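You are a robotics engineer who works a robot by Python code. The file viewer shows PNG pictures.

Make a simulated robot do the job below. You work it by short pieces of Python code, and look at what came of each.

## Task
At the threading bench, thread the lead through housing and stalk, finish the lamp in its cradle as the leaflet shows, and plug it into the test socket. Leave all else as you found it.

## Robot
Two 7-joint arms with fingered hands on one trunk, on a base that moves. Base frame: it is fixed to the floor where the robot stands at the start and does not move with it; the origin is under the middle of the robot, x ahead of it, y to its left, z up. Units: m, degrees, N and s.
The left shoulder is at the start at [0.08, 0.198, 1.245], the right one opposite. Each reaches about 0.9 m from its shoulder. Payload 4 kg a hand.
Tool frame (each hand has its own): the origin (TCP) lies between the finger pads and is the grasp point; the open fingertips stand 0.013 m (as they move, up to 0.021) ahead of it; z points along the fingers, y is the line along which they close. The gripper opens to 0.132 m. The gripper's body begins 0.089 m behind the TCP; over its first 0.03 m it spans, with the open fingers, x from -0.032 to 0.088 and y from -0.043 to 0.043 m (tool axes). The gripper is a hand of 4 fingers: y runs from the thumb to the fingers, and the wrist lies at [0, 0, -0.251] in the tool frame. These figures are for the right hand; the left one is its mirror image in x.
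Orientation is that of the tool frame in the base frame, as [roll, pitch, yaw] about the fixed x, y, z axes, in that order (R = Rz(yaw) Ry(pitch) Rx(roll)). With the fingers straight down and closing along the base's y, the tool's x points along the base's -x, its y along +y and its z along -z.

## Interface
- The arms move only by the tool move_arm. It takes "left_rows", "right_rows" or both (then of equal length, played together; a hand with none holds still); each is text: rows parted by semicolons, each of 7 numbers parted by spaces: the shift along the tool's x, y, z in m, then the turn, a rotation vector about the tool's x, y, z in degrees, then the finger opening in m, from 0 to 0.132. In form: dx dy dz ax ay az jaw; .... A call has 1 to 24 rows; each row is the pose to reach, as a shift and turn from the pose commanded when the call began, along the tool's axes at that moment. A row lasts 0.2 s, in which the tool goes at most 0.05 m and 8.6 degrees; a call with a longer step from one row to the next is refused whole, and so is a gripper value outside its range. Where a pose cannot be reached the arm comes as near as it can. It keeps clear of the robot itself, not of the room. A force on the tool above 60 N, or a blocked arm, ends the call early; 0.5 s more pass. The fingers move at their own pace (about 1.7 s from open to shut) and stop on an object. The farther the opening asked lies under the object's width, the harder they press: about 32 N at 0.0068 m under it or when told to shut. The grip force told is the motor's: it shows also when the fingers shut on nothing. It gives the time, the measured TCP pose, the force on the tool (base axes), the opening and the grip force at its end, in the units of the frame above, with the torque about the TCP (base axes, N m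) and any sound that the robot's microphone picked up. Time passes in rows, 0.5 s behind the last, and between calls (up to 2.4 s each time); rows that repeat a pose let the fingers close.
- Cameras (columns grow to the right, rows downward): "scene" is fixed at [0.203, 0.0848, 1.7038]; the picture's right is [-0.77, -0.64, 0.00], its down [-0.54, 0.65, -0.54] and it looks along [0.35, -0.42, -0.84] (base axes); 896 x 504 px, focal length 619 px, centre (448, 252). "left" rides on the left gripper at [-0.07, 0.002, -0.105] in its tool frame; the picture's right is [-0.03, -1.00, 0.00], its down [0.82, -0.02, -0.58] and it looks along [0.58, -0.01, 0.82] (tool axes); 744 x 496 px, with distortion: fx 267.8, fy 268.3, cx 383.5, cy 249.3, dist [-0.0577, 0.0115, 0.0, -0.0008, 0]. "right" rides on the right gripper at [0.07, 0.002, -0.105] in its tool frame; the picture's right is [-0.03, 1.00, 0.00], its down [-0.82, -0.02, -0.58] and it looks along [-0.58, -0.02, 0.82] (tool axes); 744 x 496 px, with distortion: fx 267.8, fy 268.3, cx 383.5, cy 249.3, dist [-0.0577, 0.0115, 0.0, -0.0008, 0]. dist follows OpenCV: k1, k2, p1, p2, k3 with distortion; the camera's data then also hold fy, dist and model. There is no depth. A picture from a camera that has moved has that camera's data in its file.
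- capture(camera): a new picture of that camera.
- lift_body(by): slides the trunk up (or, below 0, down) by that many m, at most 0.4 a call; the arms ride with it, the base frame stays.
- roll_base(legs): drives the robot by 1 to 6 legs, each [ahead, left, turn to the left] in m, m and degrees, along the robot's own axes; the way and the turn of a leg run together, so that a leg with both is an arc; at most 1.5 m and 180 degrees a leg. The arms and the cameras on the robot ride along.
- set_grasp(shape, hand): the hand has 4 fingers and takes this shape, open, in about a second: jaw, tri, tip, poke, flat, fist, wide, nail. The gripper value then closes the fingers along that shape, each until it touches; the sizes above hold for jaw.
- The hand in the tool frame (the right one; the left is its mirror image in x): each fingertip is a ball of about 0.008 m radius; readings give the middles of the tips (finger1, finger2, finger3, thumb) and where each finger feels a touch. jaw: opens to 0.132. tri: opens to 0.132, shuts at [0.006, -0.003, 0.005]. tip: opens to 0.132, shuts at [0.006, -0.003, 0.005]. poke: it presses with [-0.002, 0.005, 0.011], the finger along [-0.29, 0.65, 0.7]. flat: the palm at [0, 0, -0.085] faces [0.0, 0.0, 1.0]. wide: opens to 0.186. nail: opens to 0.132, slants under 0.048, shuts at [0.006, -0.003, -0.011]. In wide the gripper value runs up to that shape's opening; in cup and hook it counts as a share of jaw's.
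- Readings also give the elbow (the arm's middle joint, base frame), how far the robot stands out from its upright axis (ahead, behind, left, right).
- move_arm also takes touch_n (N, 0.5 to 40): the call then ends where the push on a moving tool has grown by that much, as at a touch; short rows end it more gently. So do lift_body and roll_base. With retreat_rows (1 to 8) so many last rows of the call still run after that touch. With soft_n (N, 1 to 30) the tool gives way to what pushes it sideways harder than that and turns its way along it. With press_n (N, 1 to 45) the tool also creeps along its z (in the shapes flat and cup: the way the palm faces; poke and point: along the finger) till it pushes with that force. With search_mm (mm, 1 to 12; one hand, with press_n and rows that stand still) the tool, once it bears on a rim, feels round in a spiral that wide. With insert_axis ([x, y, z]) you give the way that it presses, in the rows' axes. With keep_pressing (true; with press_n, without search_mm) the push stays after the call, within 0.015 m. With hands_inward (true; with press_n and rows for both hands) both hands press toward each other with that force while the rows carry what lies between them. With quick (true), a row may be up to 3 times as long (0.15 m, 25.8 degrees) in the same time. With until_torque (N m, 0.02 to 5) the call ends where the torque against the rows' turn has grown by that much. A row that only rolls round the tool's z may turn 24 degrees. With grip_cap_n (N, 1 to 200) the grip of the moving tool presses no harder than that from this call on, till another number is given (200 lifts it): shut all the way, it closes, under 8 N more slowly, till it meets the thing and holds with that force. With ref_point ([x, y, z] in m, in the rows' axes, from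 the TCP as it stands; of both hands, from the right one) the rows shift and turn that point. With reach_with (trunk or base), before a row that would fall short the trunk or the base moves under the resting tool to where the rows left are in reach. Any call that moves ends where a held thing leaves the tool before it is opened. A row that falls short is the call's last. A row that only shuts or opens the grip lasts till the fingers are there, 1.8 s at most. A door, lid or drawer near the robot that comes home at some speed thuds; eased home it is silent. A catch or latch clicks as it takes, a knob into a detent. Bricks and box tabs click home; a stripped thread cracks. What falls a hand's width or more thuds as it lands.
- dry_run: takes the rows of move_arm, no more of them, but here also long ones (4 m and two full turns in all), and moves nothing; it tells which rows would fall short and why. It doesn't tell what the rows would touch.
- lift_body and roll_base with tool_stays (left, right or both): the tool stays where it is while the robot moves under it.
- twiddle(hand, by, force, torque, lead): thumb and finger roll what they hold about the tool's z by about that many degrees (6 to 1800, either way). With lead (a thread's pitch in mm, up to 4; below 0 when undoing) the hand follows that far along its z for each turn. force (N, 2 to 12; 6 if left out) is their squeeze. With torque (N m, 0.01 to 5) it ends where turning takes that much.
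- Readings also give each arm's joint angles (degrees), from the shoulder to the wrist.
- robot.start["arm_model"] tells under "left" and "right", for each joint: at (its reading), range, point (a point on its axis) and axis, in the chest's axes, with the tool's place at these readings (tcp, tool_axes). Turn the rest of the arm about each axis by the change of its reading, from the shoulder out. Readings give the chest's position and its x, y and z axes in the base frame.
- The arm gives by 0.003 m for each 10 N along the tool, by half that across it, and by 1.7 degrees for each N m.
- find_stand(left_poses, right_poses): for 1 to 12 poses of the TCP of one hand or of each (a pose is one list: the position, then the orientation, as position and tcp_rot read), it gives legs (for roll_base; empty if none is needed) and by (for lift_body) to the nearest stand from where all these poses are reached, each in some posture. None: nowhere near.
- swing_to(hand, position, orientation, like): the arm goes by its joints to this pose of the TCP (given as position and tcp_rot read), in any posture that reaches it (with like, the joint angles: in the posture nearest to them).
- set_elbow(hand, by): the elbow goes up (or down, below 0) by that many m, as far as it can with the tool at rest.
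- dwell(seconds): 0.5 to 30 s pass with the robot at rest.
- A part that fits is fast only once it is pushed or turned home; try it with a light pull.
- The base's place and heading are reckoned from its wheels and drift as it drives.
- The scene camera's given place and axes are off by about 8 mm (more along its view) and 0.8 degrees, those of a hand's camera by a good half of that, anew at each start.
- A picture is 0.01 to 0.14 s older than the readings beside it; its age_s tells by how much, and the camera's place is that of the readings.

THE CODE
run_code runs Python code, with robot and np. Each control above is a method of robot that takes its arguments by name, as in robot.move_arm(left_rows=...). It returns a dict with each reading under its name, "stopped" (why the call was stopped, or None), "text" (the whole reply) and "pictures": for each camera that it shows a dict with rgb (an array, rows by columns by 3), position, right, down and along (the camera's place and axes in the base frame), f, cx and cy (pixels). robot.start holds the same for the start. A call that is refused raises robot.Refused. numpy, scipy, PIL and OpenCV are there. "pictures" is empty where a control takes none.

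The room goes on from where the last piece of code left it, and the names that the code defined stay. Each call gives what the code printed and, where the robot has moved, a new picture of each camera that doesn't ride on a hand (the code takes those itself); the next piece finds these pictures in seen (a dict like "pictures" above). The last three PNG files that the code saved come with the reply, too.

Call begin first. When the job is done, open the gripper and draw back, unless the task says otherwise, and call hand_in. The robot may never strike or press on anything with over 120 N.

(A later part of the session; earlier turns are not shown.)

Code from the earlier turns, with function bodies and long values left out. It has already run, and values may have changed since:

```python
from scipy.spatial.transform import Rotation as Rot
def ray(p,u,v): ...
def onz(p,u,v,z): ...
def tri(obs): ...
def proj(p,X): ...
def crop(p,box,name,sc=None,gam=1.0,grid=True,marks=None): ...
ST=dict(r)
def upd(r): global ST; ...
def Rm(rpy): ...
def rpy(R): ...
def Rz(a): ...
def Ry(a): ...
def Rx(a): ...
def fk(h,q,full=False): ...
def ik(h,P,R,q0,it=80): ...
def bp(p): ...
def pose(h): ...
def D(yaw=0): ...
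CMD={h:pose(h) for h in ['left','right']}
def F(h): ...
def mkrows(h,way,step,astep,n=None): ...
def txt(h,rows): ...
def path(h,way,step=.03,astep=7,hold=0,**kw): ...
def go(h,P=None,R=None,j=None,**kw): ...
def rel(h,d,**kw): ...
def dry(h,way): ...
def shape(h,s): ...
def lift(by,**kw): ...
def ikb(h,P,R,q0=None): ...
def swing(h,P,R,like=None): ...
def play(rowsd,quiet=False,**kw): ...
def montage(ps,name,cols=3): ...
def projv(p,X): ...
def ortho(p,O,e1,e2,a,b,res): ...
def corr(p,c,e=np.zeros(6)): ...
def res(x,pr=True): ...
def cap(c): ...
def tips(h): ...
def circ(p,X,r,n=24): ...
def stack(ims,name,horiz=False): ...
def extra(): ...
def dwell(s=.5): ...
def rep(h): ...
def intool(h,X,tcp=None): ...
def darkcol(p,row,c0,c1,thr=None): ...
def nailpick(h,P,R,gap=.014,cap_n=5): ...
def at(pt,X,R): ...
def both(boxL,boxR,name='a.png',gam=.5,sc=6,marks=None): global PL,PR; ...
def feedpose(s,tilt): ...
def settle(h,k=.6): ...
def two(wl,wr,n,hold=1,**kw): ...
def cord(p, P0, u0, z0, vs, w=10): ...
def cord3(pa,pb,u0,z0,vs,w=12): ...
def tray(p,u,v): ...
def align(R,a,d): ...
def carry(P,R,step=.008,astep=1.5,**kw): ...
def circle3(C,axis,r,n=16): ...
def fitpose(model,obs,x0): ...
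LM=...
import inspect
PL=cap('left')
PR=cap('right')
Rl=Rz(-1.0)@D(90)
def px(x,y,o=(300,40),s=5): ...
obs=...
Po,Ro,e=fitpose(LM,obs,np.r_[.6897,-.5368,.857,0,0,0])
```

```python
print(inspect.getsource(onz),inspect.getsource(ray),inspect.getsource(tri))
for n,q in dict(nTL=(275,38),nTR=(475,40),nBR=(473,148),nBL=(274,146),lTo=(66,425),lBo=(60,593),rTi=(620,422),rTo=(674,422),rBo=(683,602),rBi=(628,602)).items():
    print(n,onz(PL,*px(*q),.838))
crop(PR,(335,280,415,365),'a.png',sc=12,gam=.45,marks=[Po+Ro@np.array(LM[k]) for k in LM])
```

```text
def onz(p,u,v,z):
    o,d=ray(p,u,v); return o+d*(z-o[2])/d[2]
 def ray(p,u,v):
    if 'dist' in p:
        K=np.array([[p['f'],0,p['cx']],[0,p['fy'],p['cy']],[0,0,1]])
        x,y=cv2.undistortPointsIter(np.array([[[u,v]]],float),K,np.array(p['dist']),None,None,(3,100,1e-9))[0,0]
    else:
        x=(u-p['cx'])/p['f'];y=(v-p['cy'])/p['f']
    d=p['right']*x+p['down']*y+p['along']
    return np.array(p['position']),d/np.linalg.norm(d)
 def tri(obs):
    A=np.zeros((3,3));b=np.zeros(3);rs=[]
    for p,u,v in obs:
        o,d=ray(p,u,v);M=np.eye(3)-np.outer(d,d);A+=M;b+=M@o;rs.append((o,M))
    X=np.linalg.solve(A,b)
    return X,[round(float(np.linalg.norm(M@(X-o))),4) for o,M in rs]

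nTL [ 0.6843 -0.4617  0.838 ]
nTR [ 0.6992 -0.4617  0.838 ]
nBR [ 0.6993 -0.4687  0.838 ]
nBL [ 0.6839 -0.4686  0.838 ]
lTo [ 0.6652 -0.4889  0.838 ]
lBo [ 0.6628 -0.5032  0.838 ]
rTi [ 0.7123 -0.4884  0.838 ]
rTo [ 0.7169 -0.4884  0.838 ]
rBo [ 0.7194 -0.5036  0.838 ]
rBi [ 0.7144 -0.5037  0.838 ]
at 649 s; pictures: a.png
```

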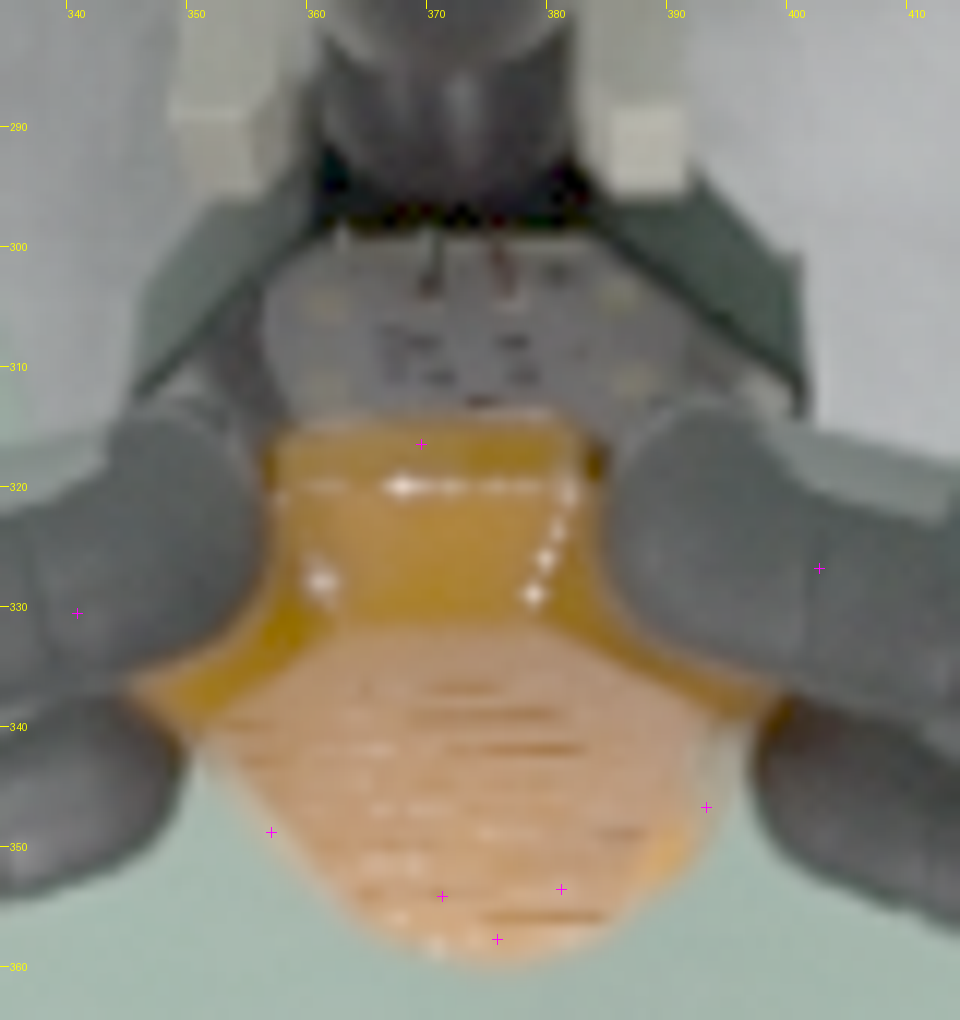

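```python
P0,R0=CMD['left']
pt=np.array([-0.0017,0.0,-0.006])
X=P0+R0@pt
Rl=Rx(2.5)@Ry(1)@Rz(-.3)@R0
go('left',at(pt,X+np.array([0.0002,-0.0003,-0.007]),Rl),Rl,step=.004,hold=2,touch_n=4)
both((300,40,460,320),(320,250,430,390),'b.png',sc=4,gam=.6)
rel('left',(0,0,-0.012),step=.001,hold=2,touch_n=2.5)
extra()
both((300,20,460,320),(320,250,430,390),sc=4,gam=.6)
```

```text
left P [ 0.6909 -0.5399  0.8437] z [-0.018  0.035 -0.999] y [-1.     0.022  0.019] F [0.3 0.5 0.4] T [ 0.   -0.03  0.01] gap 0.0306 gf 4.0 q [-27, 28, 18, 44, 141, 113, -11]
  > left_touch: [[-0.0149, 0.0249, -0.0048], [0.0145, 0.015, -0.0061], [0.0145, -0.0129, -0.0074], [-0.0171, -0.0225, -0.0046]]
STOPPED stopped in row 8 (left hand): the force on the tool changed by as much as was asked; the commanded pose now lies on the row's line, as far along as the tool got
left P [ 0.6914 -0.5383  0.8385] z [-0.017  0.039 -0.999] y [-1.     0.024  0.017] F [-0.8  0.7  0.3] T [0.02 0.01 0.01] gap 0.0306 gf 4.6 q [-27, 29, 17, 44, 142, 112, -11]
  > left_touch: [[-0.0167, 0.0254, -0.005], [0.0146, 0.0152, -0.0036], [0.0151, -0.0126, -0.0048], [-0.0165, -0.022, -0.0051]]
  > heard: snap
  > stopped in row 8 (left hand): the force on the tool changed by as much as was asked; the commanded pose now lies on the row's line, as far along as the tool got
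  > left_touch: [[-0.0167, 0.0254, -0.005], [0.0146, 0.0152, -0.0036], [0.0151, -0.0126, -0.0048], [-0.0165, -0.022, -0.0051]]
  > heard: snap
  > stopped in row 8 (left hand): the force on the tool changed by as much as was asked; the commanded pose now lies on the row's line, as far along as the tool got
at 652 s; pictures: scene, b.png, a.png
```

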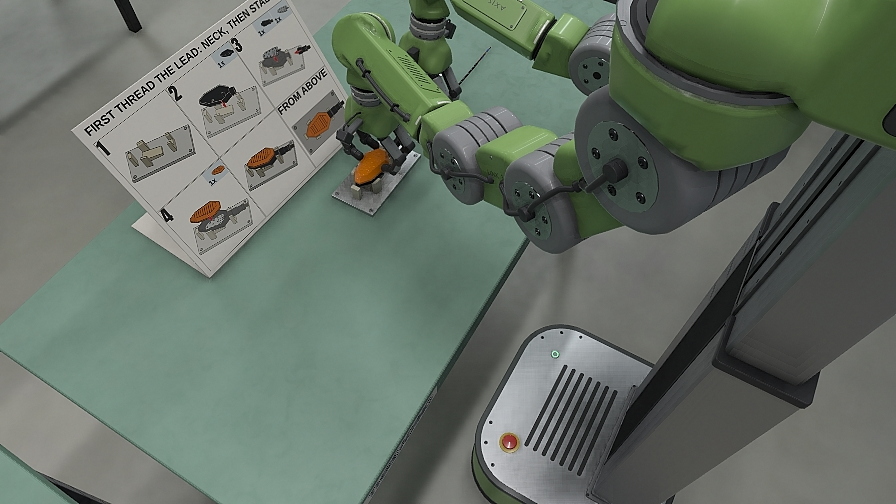

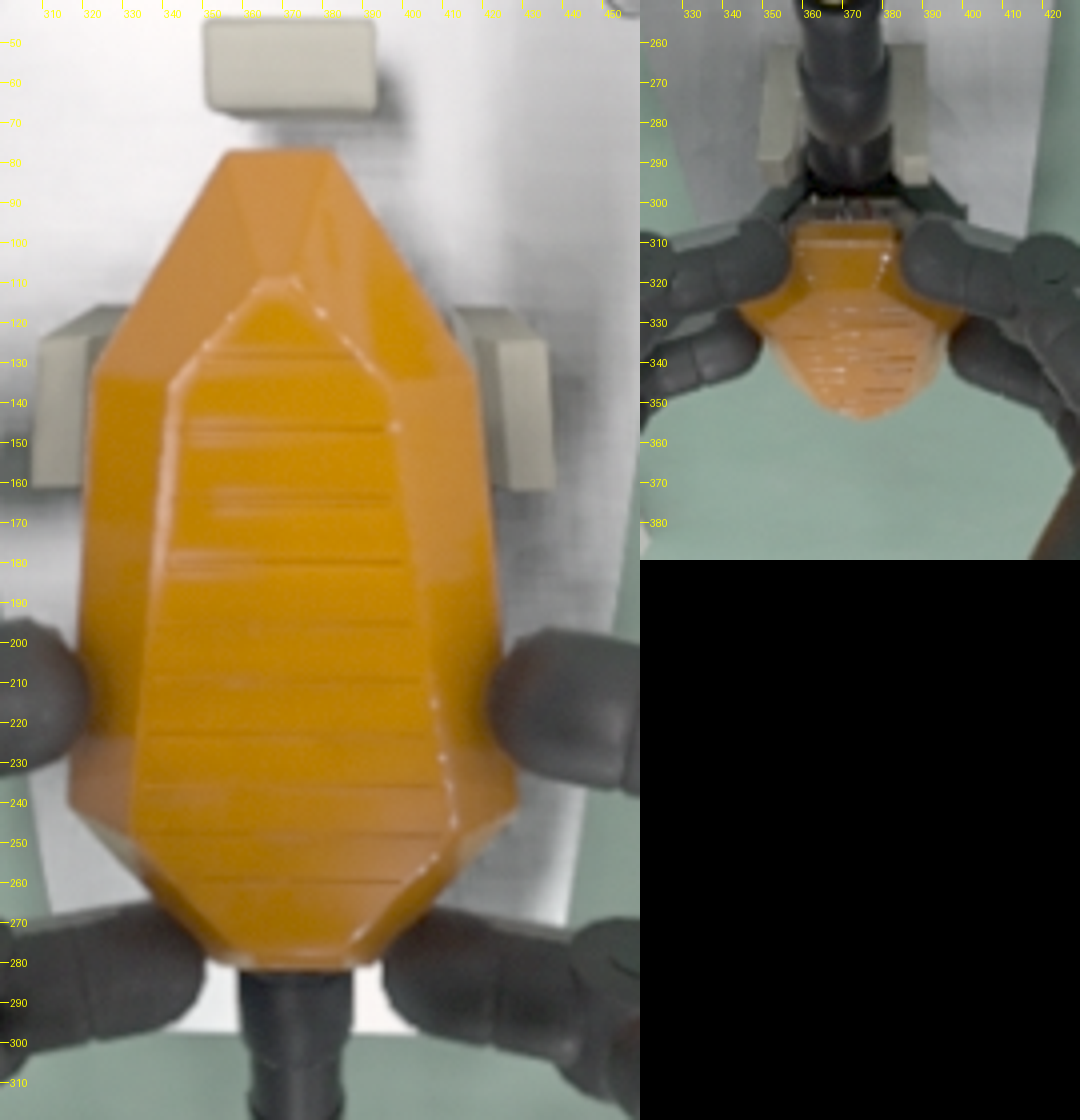

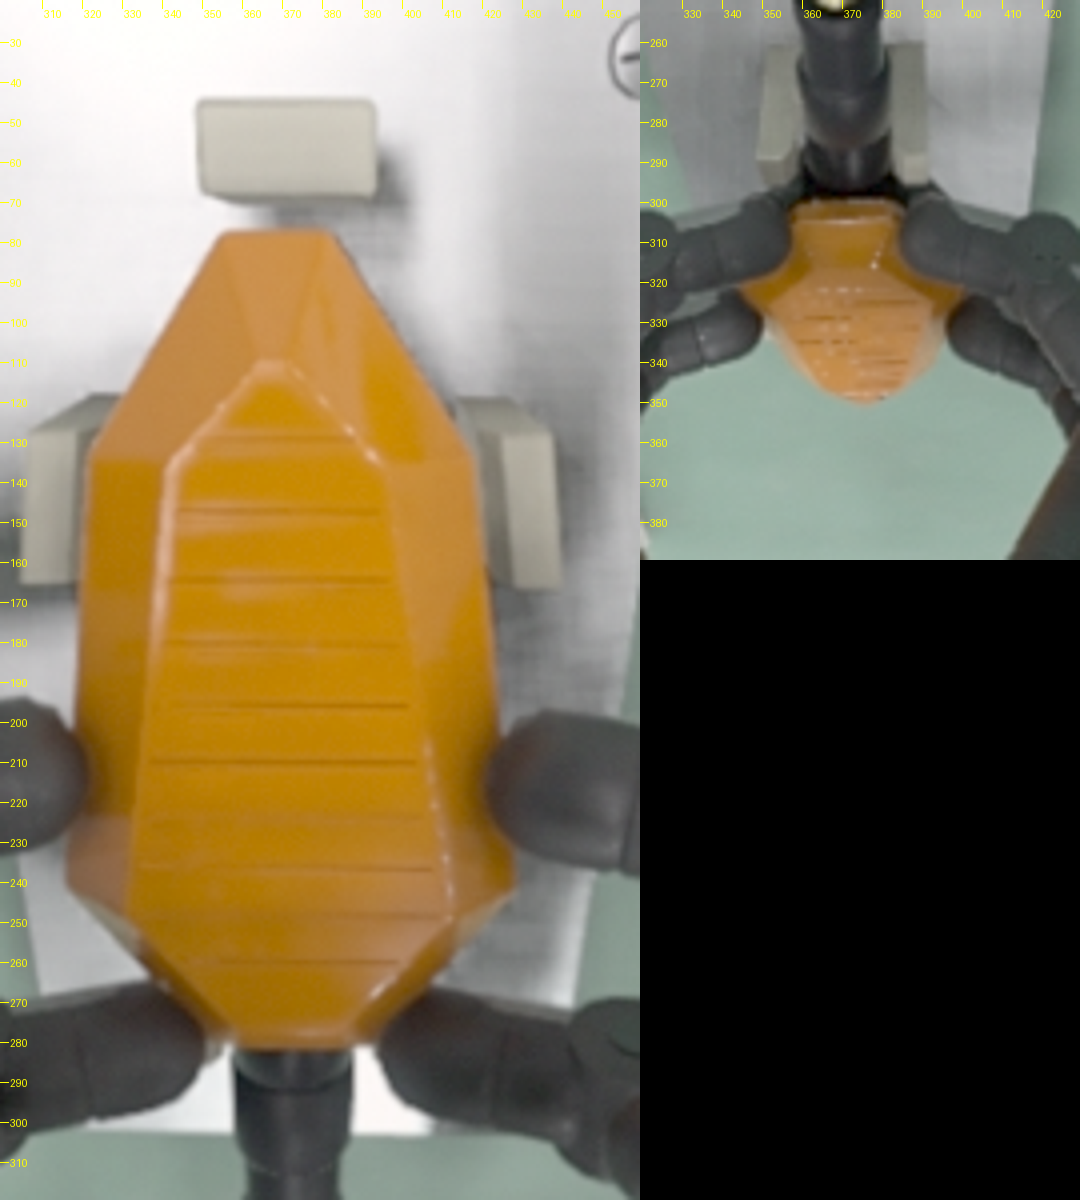

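```python
dwell(1);rep('left')
PR=cap('right')
crop(PR,(335,275,415,360),'a.png',sc=12,gam=.45)
S=cap('scene')
crop(S,(325,120,425,220),'b.png',sc=10,gam=.7)
```

```text
left P [ 0.6911 -0.5381  0.8388] z [-0.017  0.039 -0.999] y [-1.     0.024  0.017] F [ 0.5  0.4 -0.8] T [ 0.03 -0.02  0.03] gap 0.0306 gf 3.9 q [-27, 29, 17, 44, 142, 112, -11]
at 653 s; pictures: scene, a.png, b.png
```

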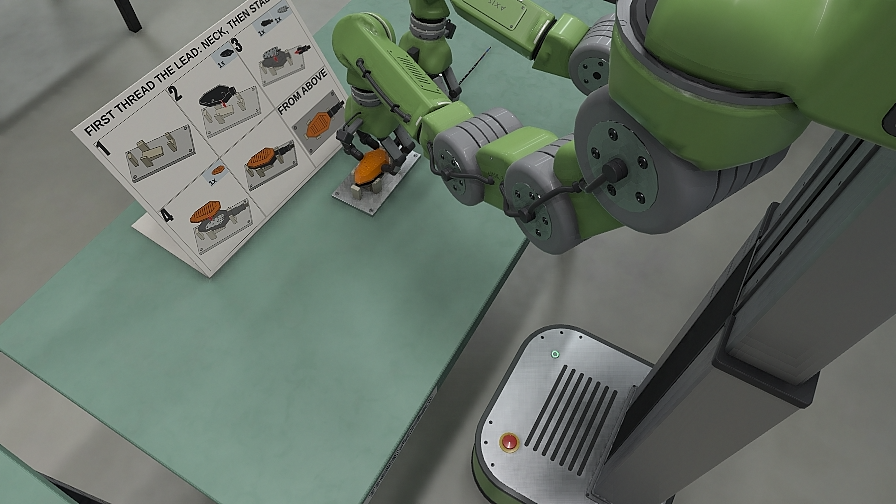

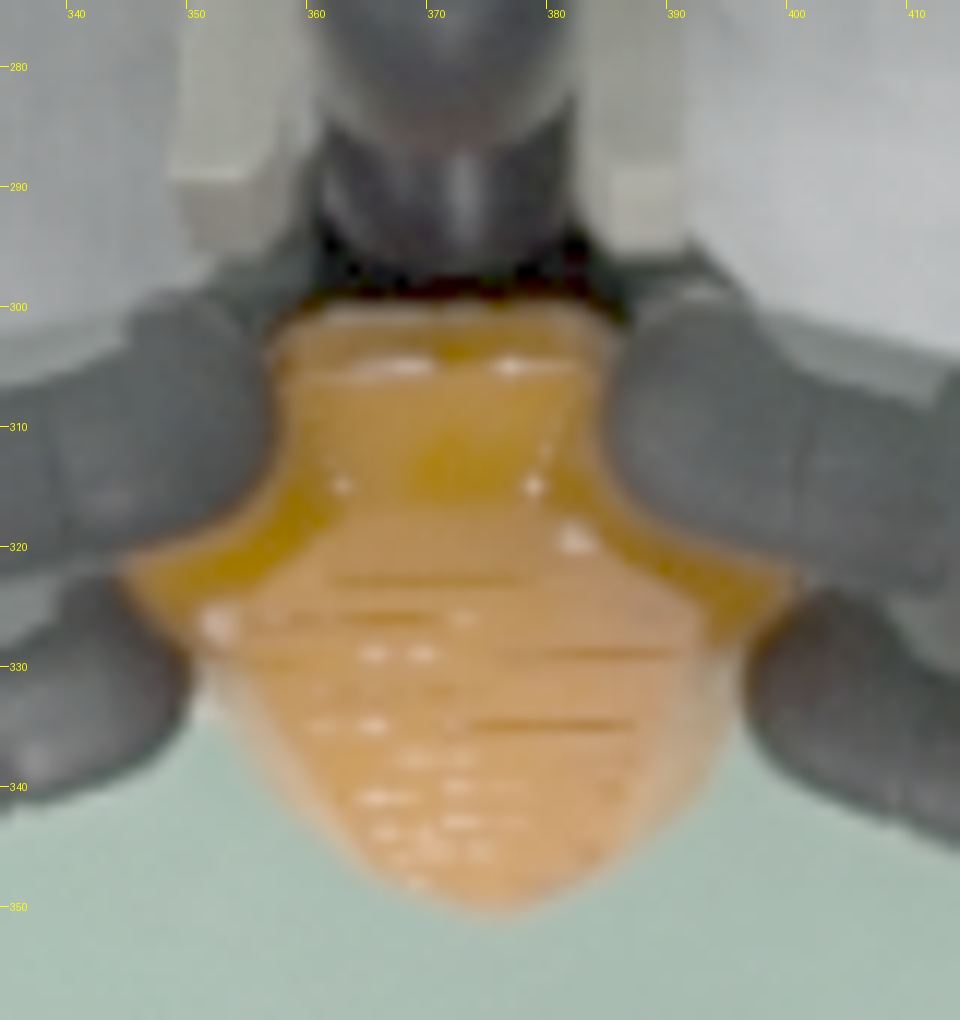

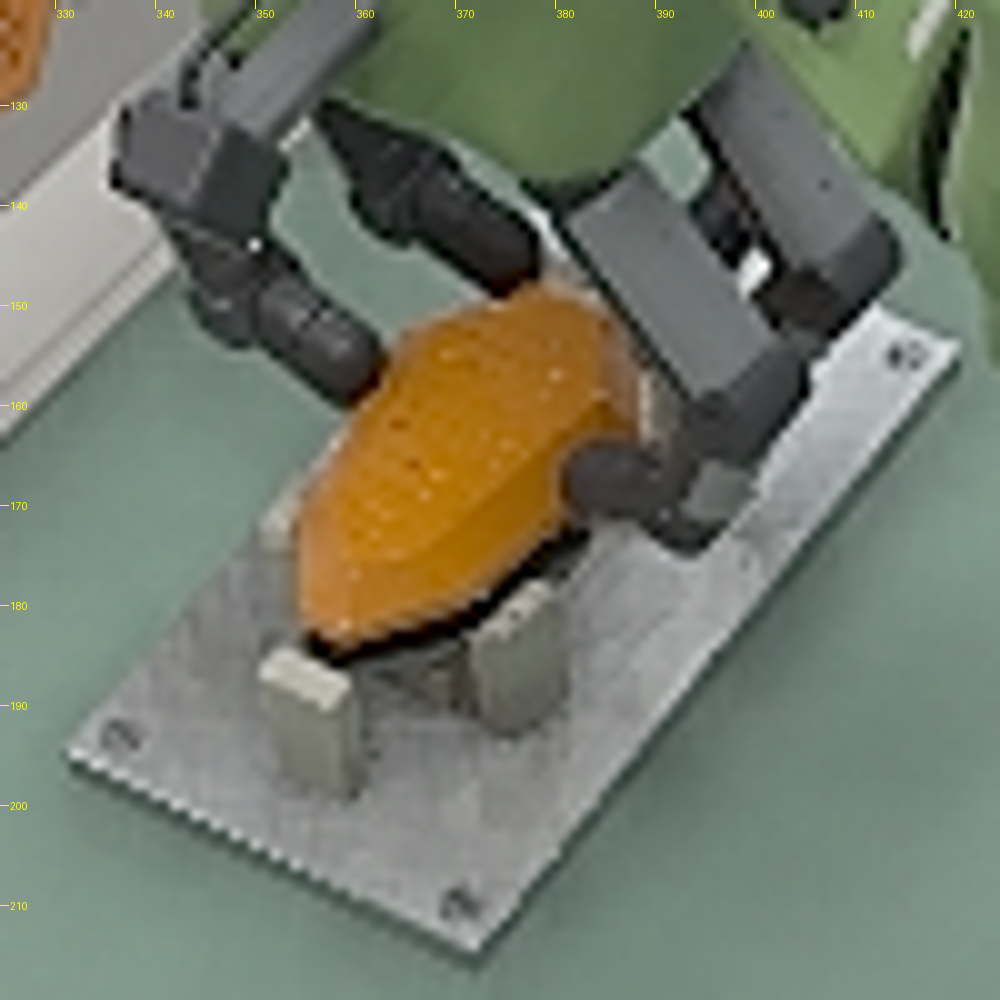

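```python
A0=cap('right')
rel('left',(0,0,-0.004),step=.0005,hold=2,touch_n=5)
extra()
A1=cap('right');print(CMD['left'][0])
go('left',(CMD['left'][0][0],CMD['left'][0][1],.8428),step=.001,hold=3,touch_n=5)
extra()
A2=cap('right')
stack([crop(a,(335,220,415,360),None,sc=6,gam=.45) for a in (A0,A1,A2)],'a.png',True)
```

```text
STOPPED stopped in row 4 (left hand): the force on the tool changed by as much as was asked; the commanded pose now lies on the row's line, as far along as the tool got
left P [ 0.6893 -0.539   0.8391] z [-0.017  0.039 -0.999] y [-1.     0.024  0.017] F [0.4 0.2 1.5] T [ 0.01 -0.03 -0.01] gap 0.0304 gf 5.1 q [-27, 29, 17, 44, 142, 112, -11]
  > left_touch: [[-0.016, 0.0248, -0.0046], [0.0139, 0.0149, -0.0054], [0.015, -0.0112, -0.0082], [-0.017, -0.0221, -0.0056]]
  > heard: pop
  > stopped in row 4 (left hand): the force on the tool changed by as much as was asked; the commanded pose now lies on the row's line, as far along as the tool got
  > left_touch: [[-0.016, 0.0248, -0.0046], [0.0139, 0.0149, -0.0054], [0.015, -0.0112, -0.0082], [-0.017, -0.0221, -0.0056]]
  > heard: pop
  > stopped in row 4 (left hand): the force on the tool changed by as much as was asked; the commanded pose now lies on the row's line, as far along as the tool got
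[ 0.6893 -0.539   0.8391]
left P [ 0.6899 -0.538   0.8418] z [-0.018  0.039 -0.999] y [-1.     0.022  0.019] F [-0.4 -0.4  0.2] T [-0.01  0.03  0.02] gap 0.0304 gf 4.4 q [-27, 29, 18, 44, 142, 113, -11]
  > left_touch: [[-0.016, 0.0253, -0.0051], [0.0146, 0.0143, -0.0062], [0.0147, -0.0128, -0.0079], [-0.017, -0.0219, -0.0054]]
  > left_touch: [[-0.016, 0.0253, -0.0051], [0.0146, 0.0143, -0.0062], [0.0147, -0.0128, -0.0079], [-0.017, -0.0219, -0.0054]]
at 656 s; pictures: scene, a.png
```

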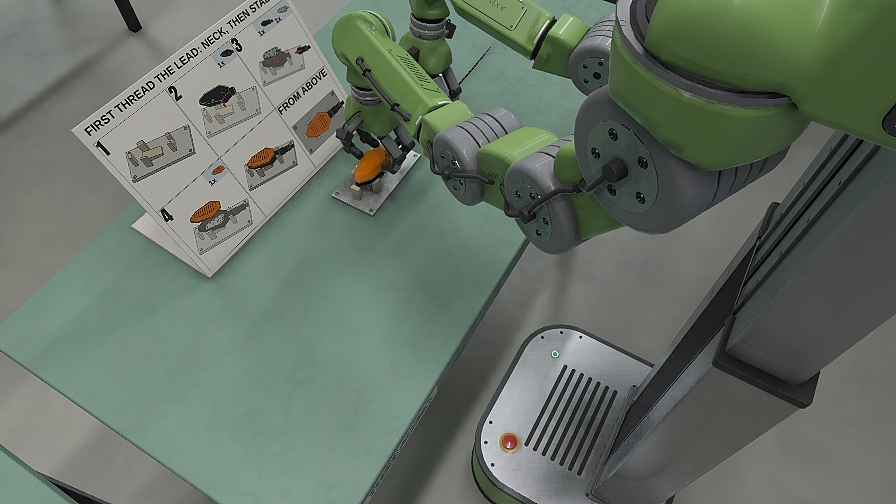

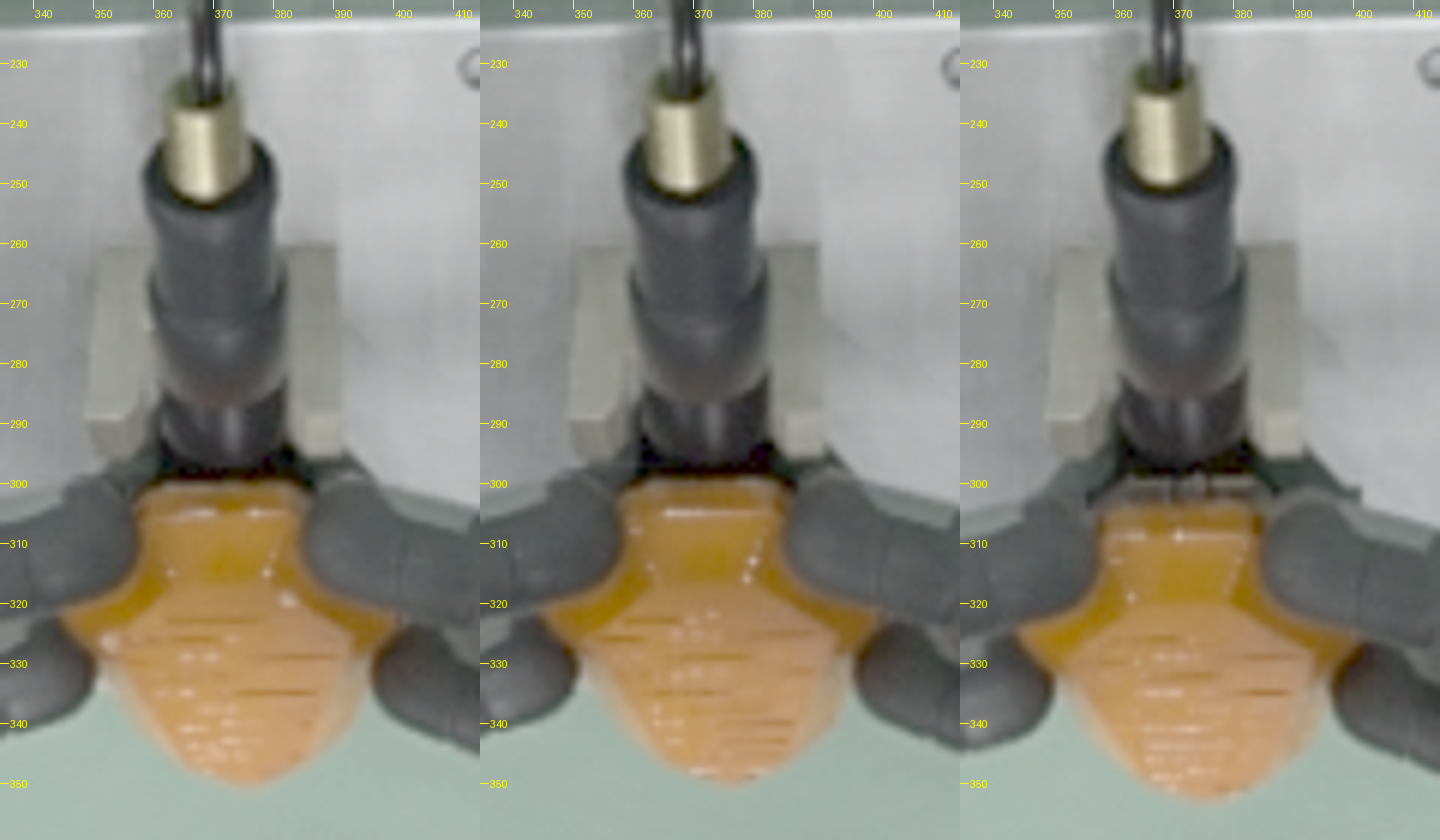

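```python
PL=cap('left');PR=cap('right')
crop(PL,(295,30,455,320),'a.png',sc=5,gam=.6)
crop(PR,(335,270,415,360),'b.png',sc=12,gam=.4)
print(CMD['left'],pose('left'))
```

```text
(array([ 0.6893, -0.539 ,  0.8428]), array([[-0.0244, -0.9996, -0.0165],
       [-0.999 ,  0.0238,  0.0388],
       [-0.0384,  0.0174, -0.9991]])) (array([ 0.6899, -0.538 ,  0.8418]), array([[-0.0227, -0.9996, -0.0183],
       [-0.999 ,  0.0219,  0.0388],
       [-0.0384,  0.0192, -0.9991]]))
at 656 s; pictures: a.png, b.png
```

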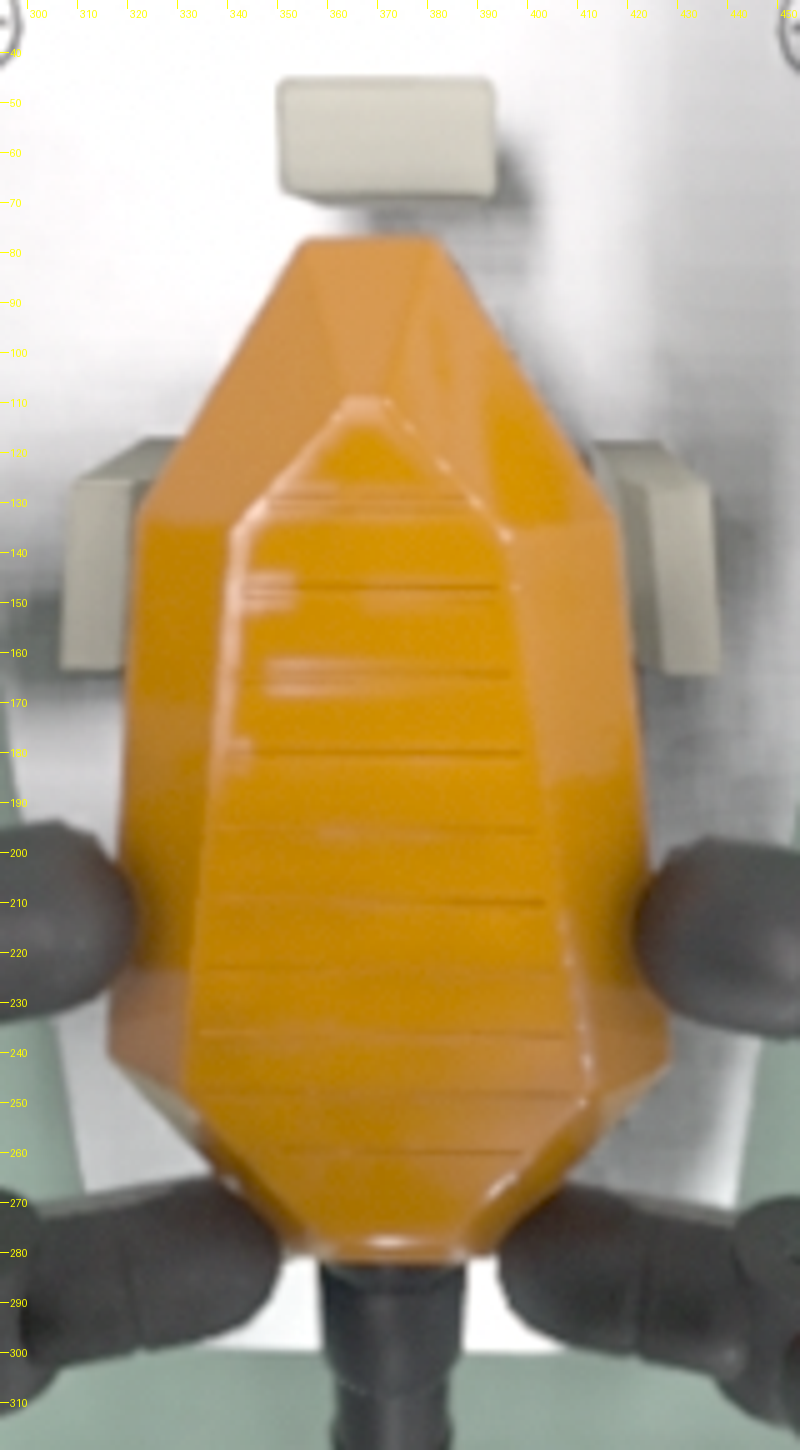

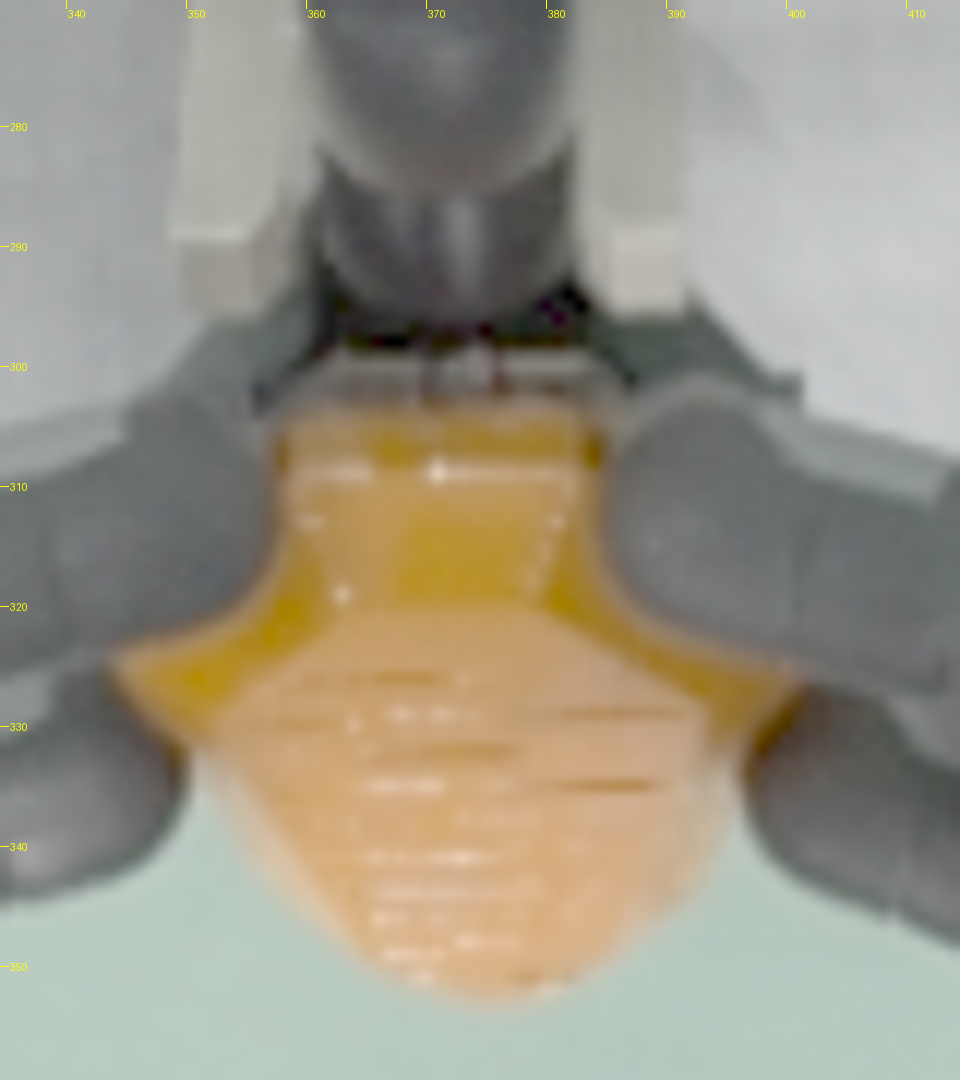

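```python
P0,R0=CMD['left']
X=P0+R0@pt
Rl=Rx(0.6)@Rz(-.9)@R0
go('left',at(pt,X+np.array([0.0002,0,-0.001]),Rl),Rl,step=.002,hold=2,touch_n=3)
extra()
rel('left',(0,0,-0.006),step=.0004,hold=2,touch_n=2.5)
extra()
PL=cap('left');PR=cap('right')
crop(PL,(295,30,455,320),'a.png',sc=4,gam=.6)
crop(PR,(335,220,415,360),'b.png',sc=8,gam=.4)
```

```text
left P [ 0.6908 -0.5373  0.8407] z [-0.012  0.051 -0.999] y [-0.999  0.036  0.014] F [ 0.  -0.4 -0.4] T [-0.01 -0.03 -0.03] gap 0.0304 gf 4.0 q [-27, 29, 18, 44, 141, 112, -12]
  > left_touch: [[-0.0156, 0.0244, -0.0051], [0.0153, 0.0141, -0.006], [0.0151, -0.0128, -0.0081], [-0.0172, -0.0218, -0.0044]]
  > left_touch: [[-0.0156, 0.0244, -0.0051], [0.0153, 0.0141, -0.006], [0.0151, -0.0128, -0.0081], [-0.0172, -0.0218, -0.0044]]
STOPPED stopped in row 11 (left hand): the force on the tool changed by as much as was asked; the commanded pose now lies on the row's line, as far along as the tool got
left P [ 0.6901 -0.5392  0.8389] z [-0.014  0.051 -0.999] y [-0.999  0.036  0.016] F [-0.5  0.3  0.2] T [-0.    0.05  0.  ] gap 0.0305 gf 5.4 q [-28, 30, 17, 43, 141, 112, -11]
  > left_touch: [[-0.0152, 0.0242, -0.0057], [0.0145, 0.015, -0.0057], [0.0156, -0.0123, -0.0076], [-0.0169, -0.0222, -0.0048]]
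  > stopped in row 11 (left hand): the force on the tool changed by as much as was asked; the commanded pose now lies on the row's line, as far along as the tool got
  > left_touch: [[-0.0152, 0.0242, -0.0057], [0.0145, 0.015, -0.0057], [0.0156, -0.0123, -0.0076], [-0.0169, -0.0222, -0.0048]]
  > stopped in row 11 (left hand): the force on the tool changed by as much as was asked; the commanded pose now lies on the row's line, as far along as the tool got
at 660 s; pictures: scene, a.png, b.png
```

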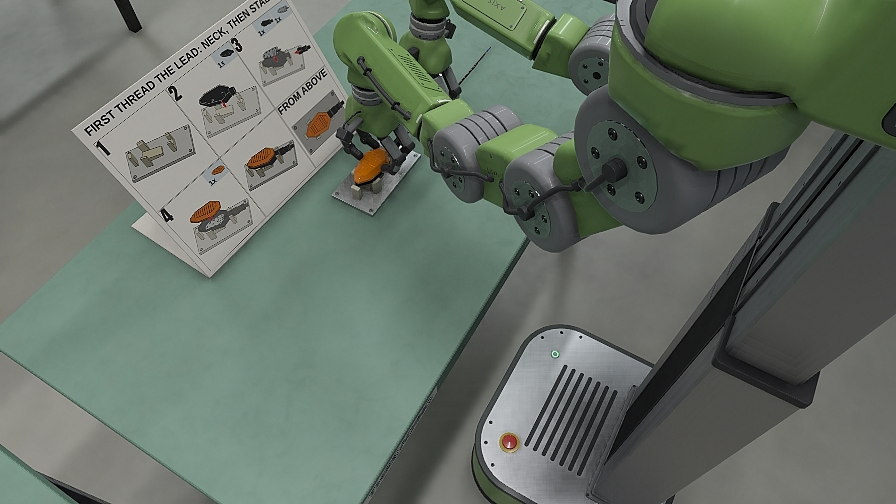

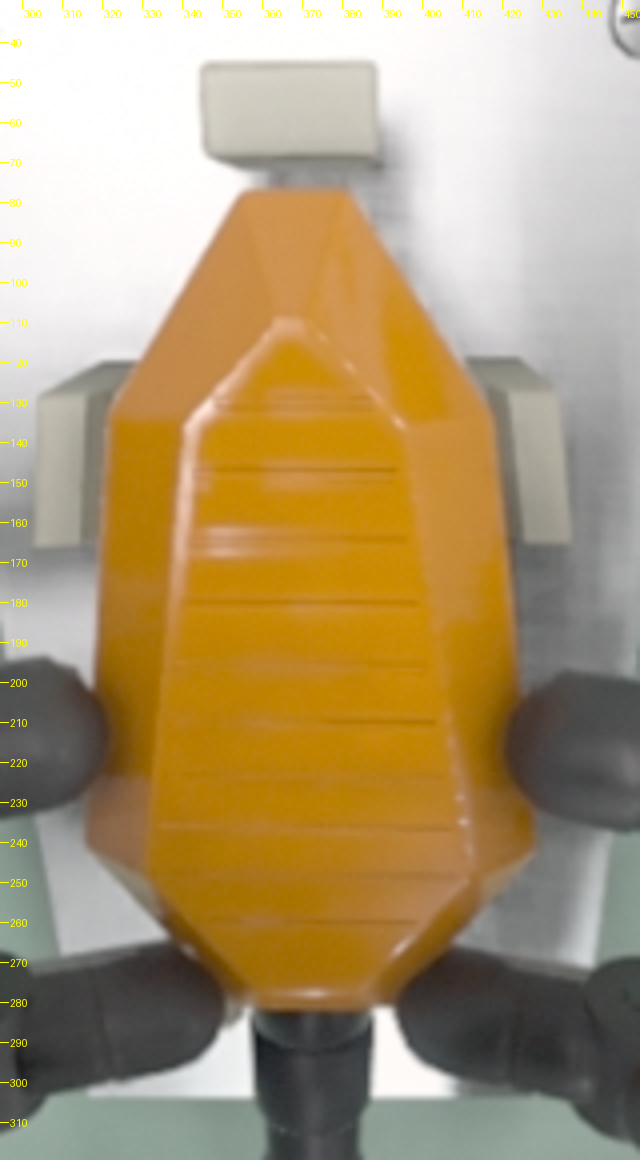

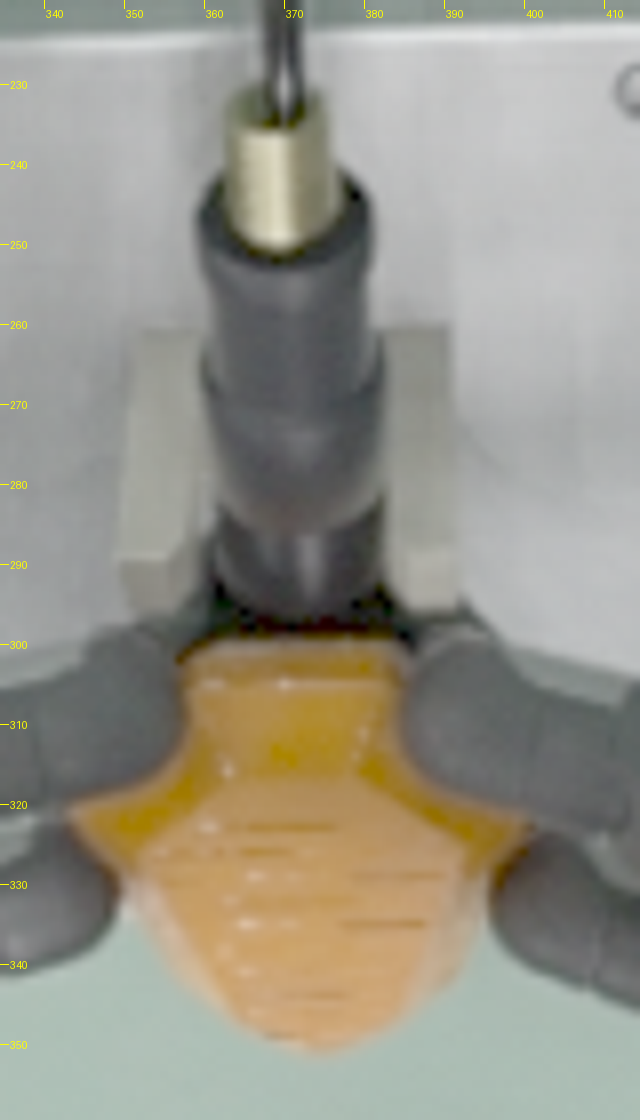

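```python
for j in (.018,.026,.034,.042,.050,.058):
    go('left',j=j,hold=1,quiet=True);extra()
rep('left');print(np.array(ST['left_fingertips']))
PL=cap('left');PR=cap('right')
crop(PL,(295,30,455,320),'a.png',sc=4,gam=.6)
crop(PR,(335,220,415,360),'b.png',sc=8,gam=.4)
```

```text
> left_touch: [[-0.0155, 0.0256, -0.0048], [0.0152, 0.0148, -0.0061], [0.0145, -0.0115, -0.0084], [-0.0168, -0.0223, -0.005]]
  > left_touch: [[-0.0158, 0.0253, -0.0052], [0.0154, 0.0154, -0.0063], [0.015, -0.0121, -0.0081], [-0.0175, -0.0215, -0.0052]]
left P [ 0.6901 -0.5392  0.839 ] z [-0.012  0.051 -0.999] y [-0.999  0.039  0.014] F [0.1 0.3 0.1] T [ 0.01  0.01 -0.02] gap 0.0579 gf 0.0 q [-28, 30, 17, 43, 141, 112, -11]
[[-0.0181  0.0374 -0.0045]
 [ 0.0189  0.0364 -0.0038]
 [ 0.0181 -0.0371 -0.0039]
 [-0.0176 -0.0376 -0.0039]]
at 664 s; pictures: scene, a.png, b.png
```

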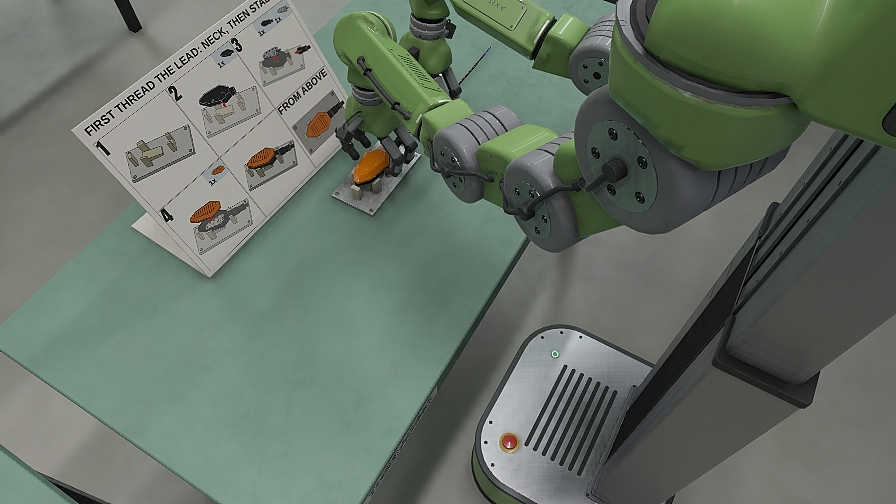

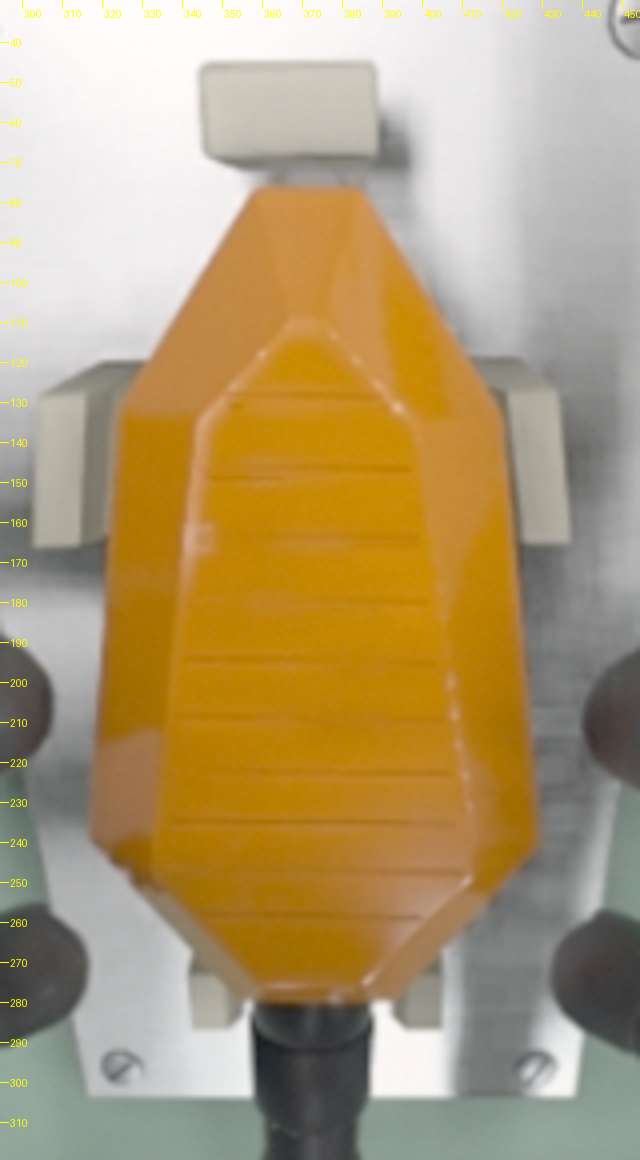

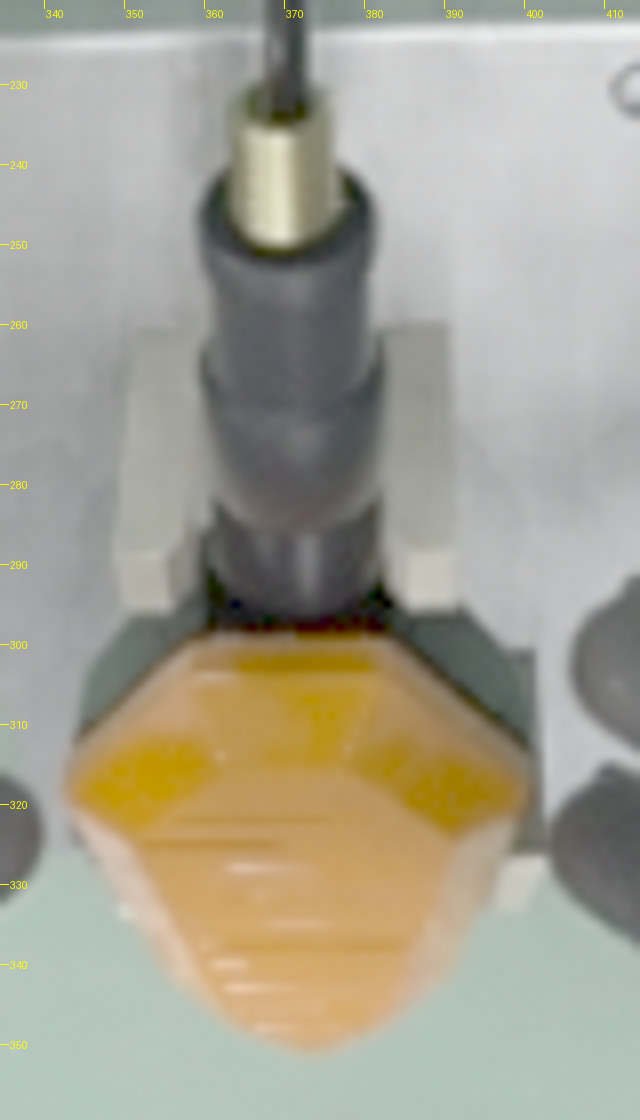

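```python
go('left',(0.690,-0.535,0.885),D(90),step=.01,hold=1,touch_n=4,quiet=True)
shape('left','jaw')
go('left',(0.6905,-0.517,0.878),D(90),j=0.0,step=.01,hold=6,grip_cap_n=10)
print(np.array(ST['left_fingertips']))
both((300,60,460,320),(320,220,430,390),sc=5,gam=.6)
```

```text
left P [ 0.6918 -0.5159  0.8779] z [-0.003  0.002 -1.   ] y [-1.    -0.     0.003] F [ 0.  -0.3 -0.1] T [ 0.01  0.02 -0.02] gap 0.0774 gf 0.0 q [-24, 21, 26, 51, 138, 122, -18]
[[-0.018   0.0423  0.0045]
 [ 0.0181  0.0432  0.0049]
 [ 0.018  -0.0458  0.0044]
 [-0.0178 -0.049   0.0059]]
at 670 s; pictures: scene, a.png
```

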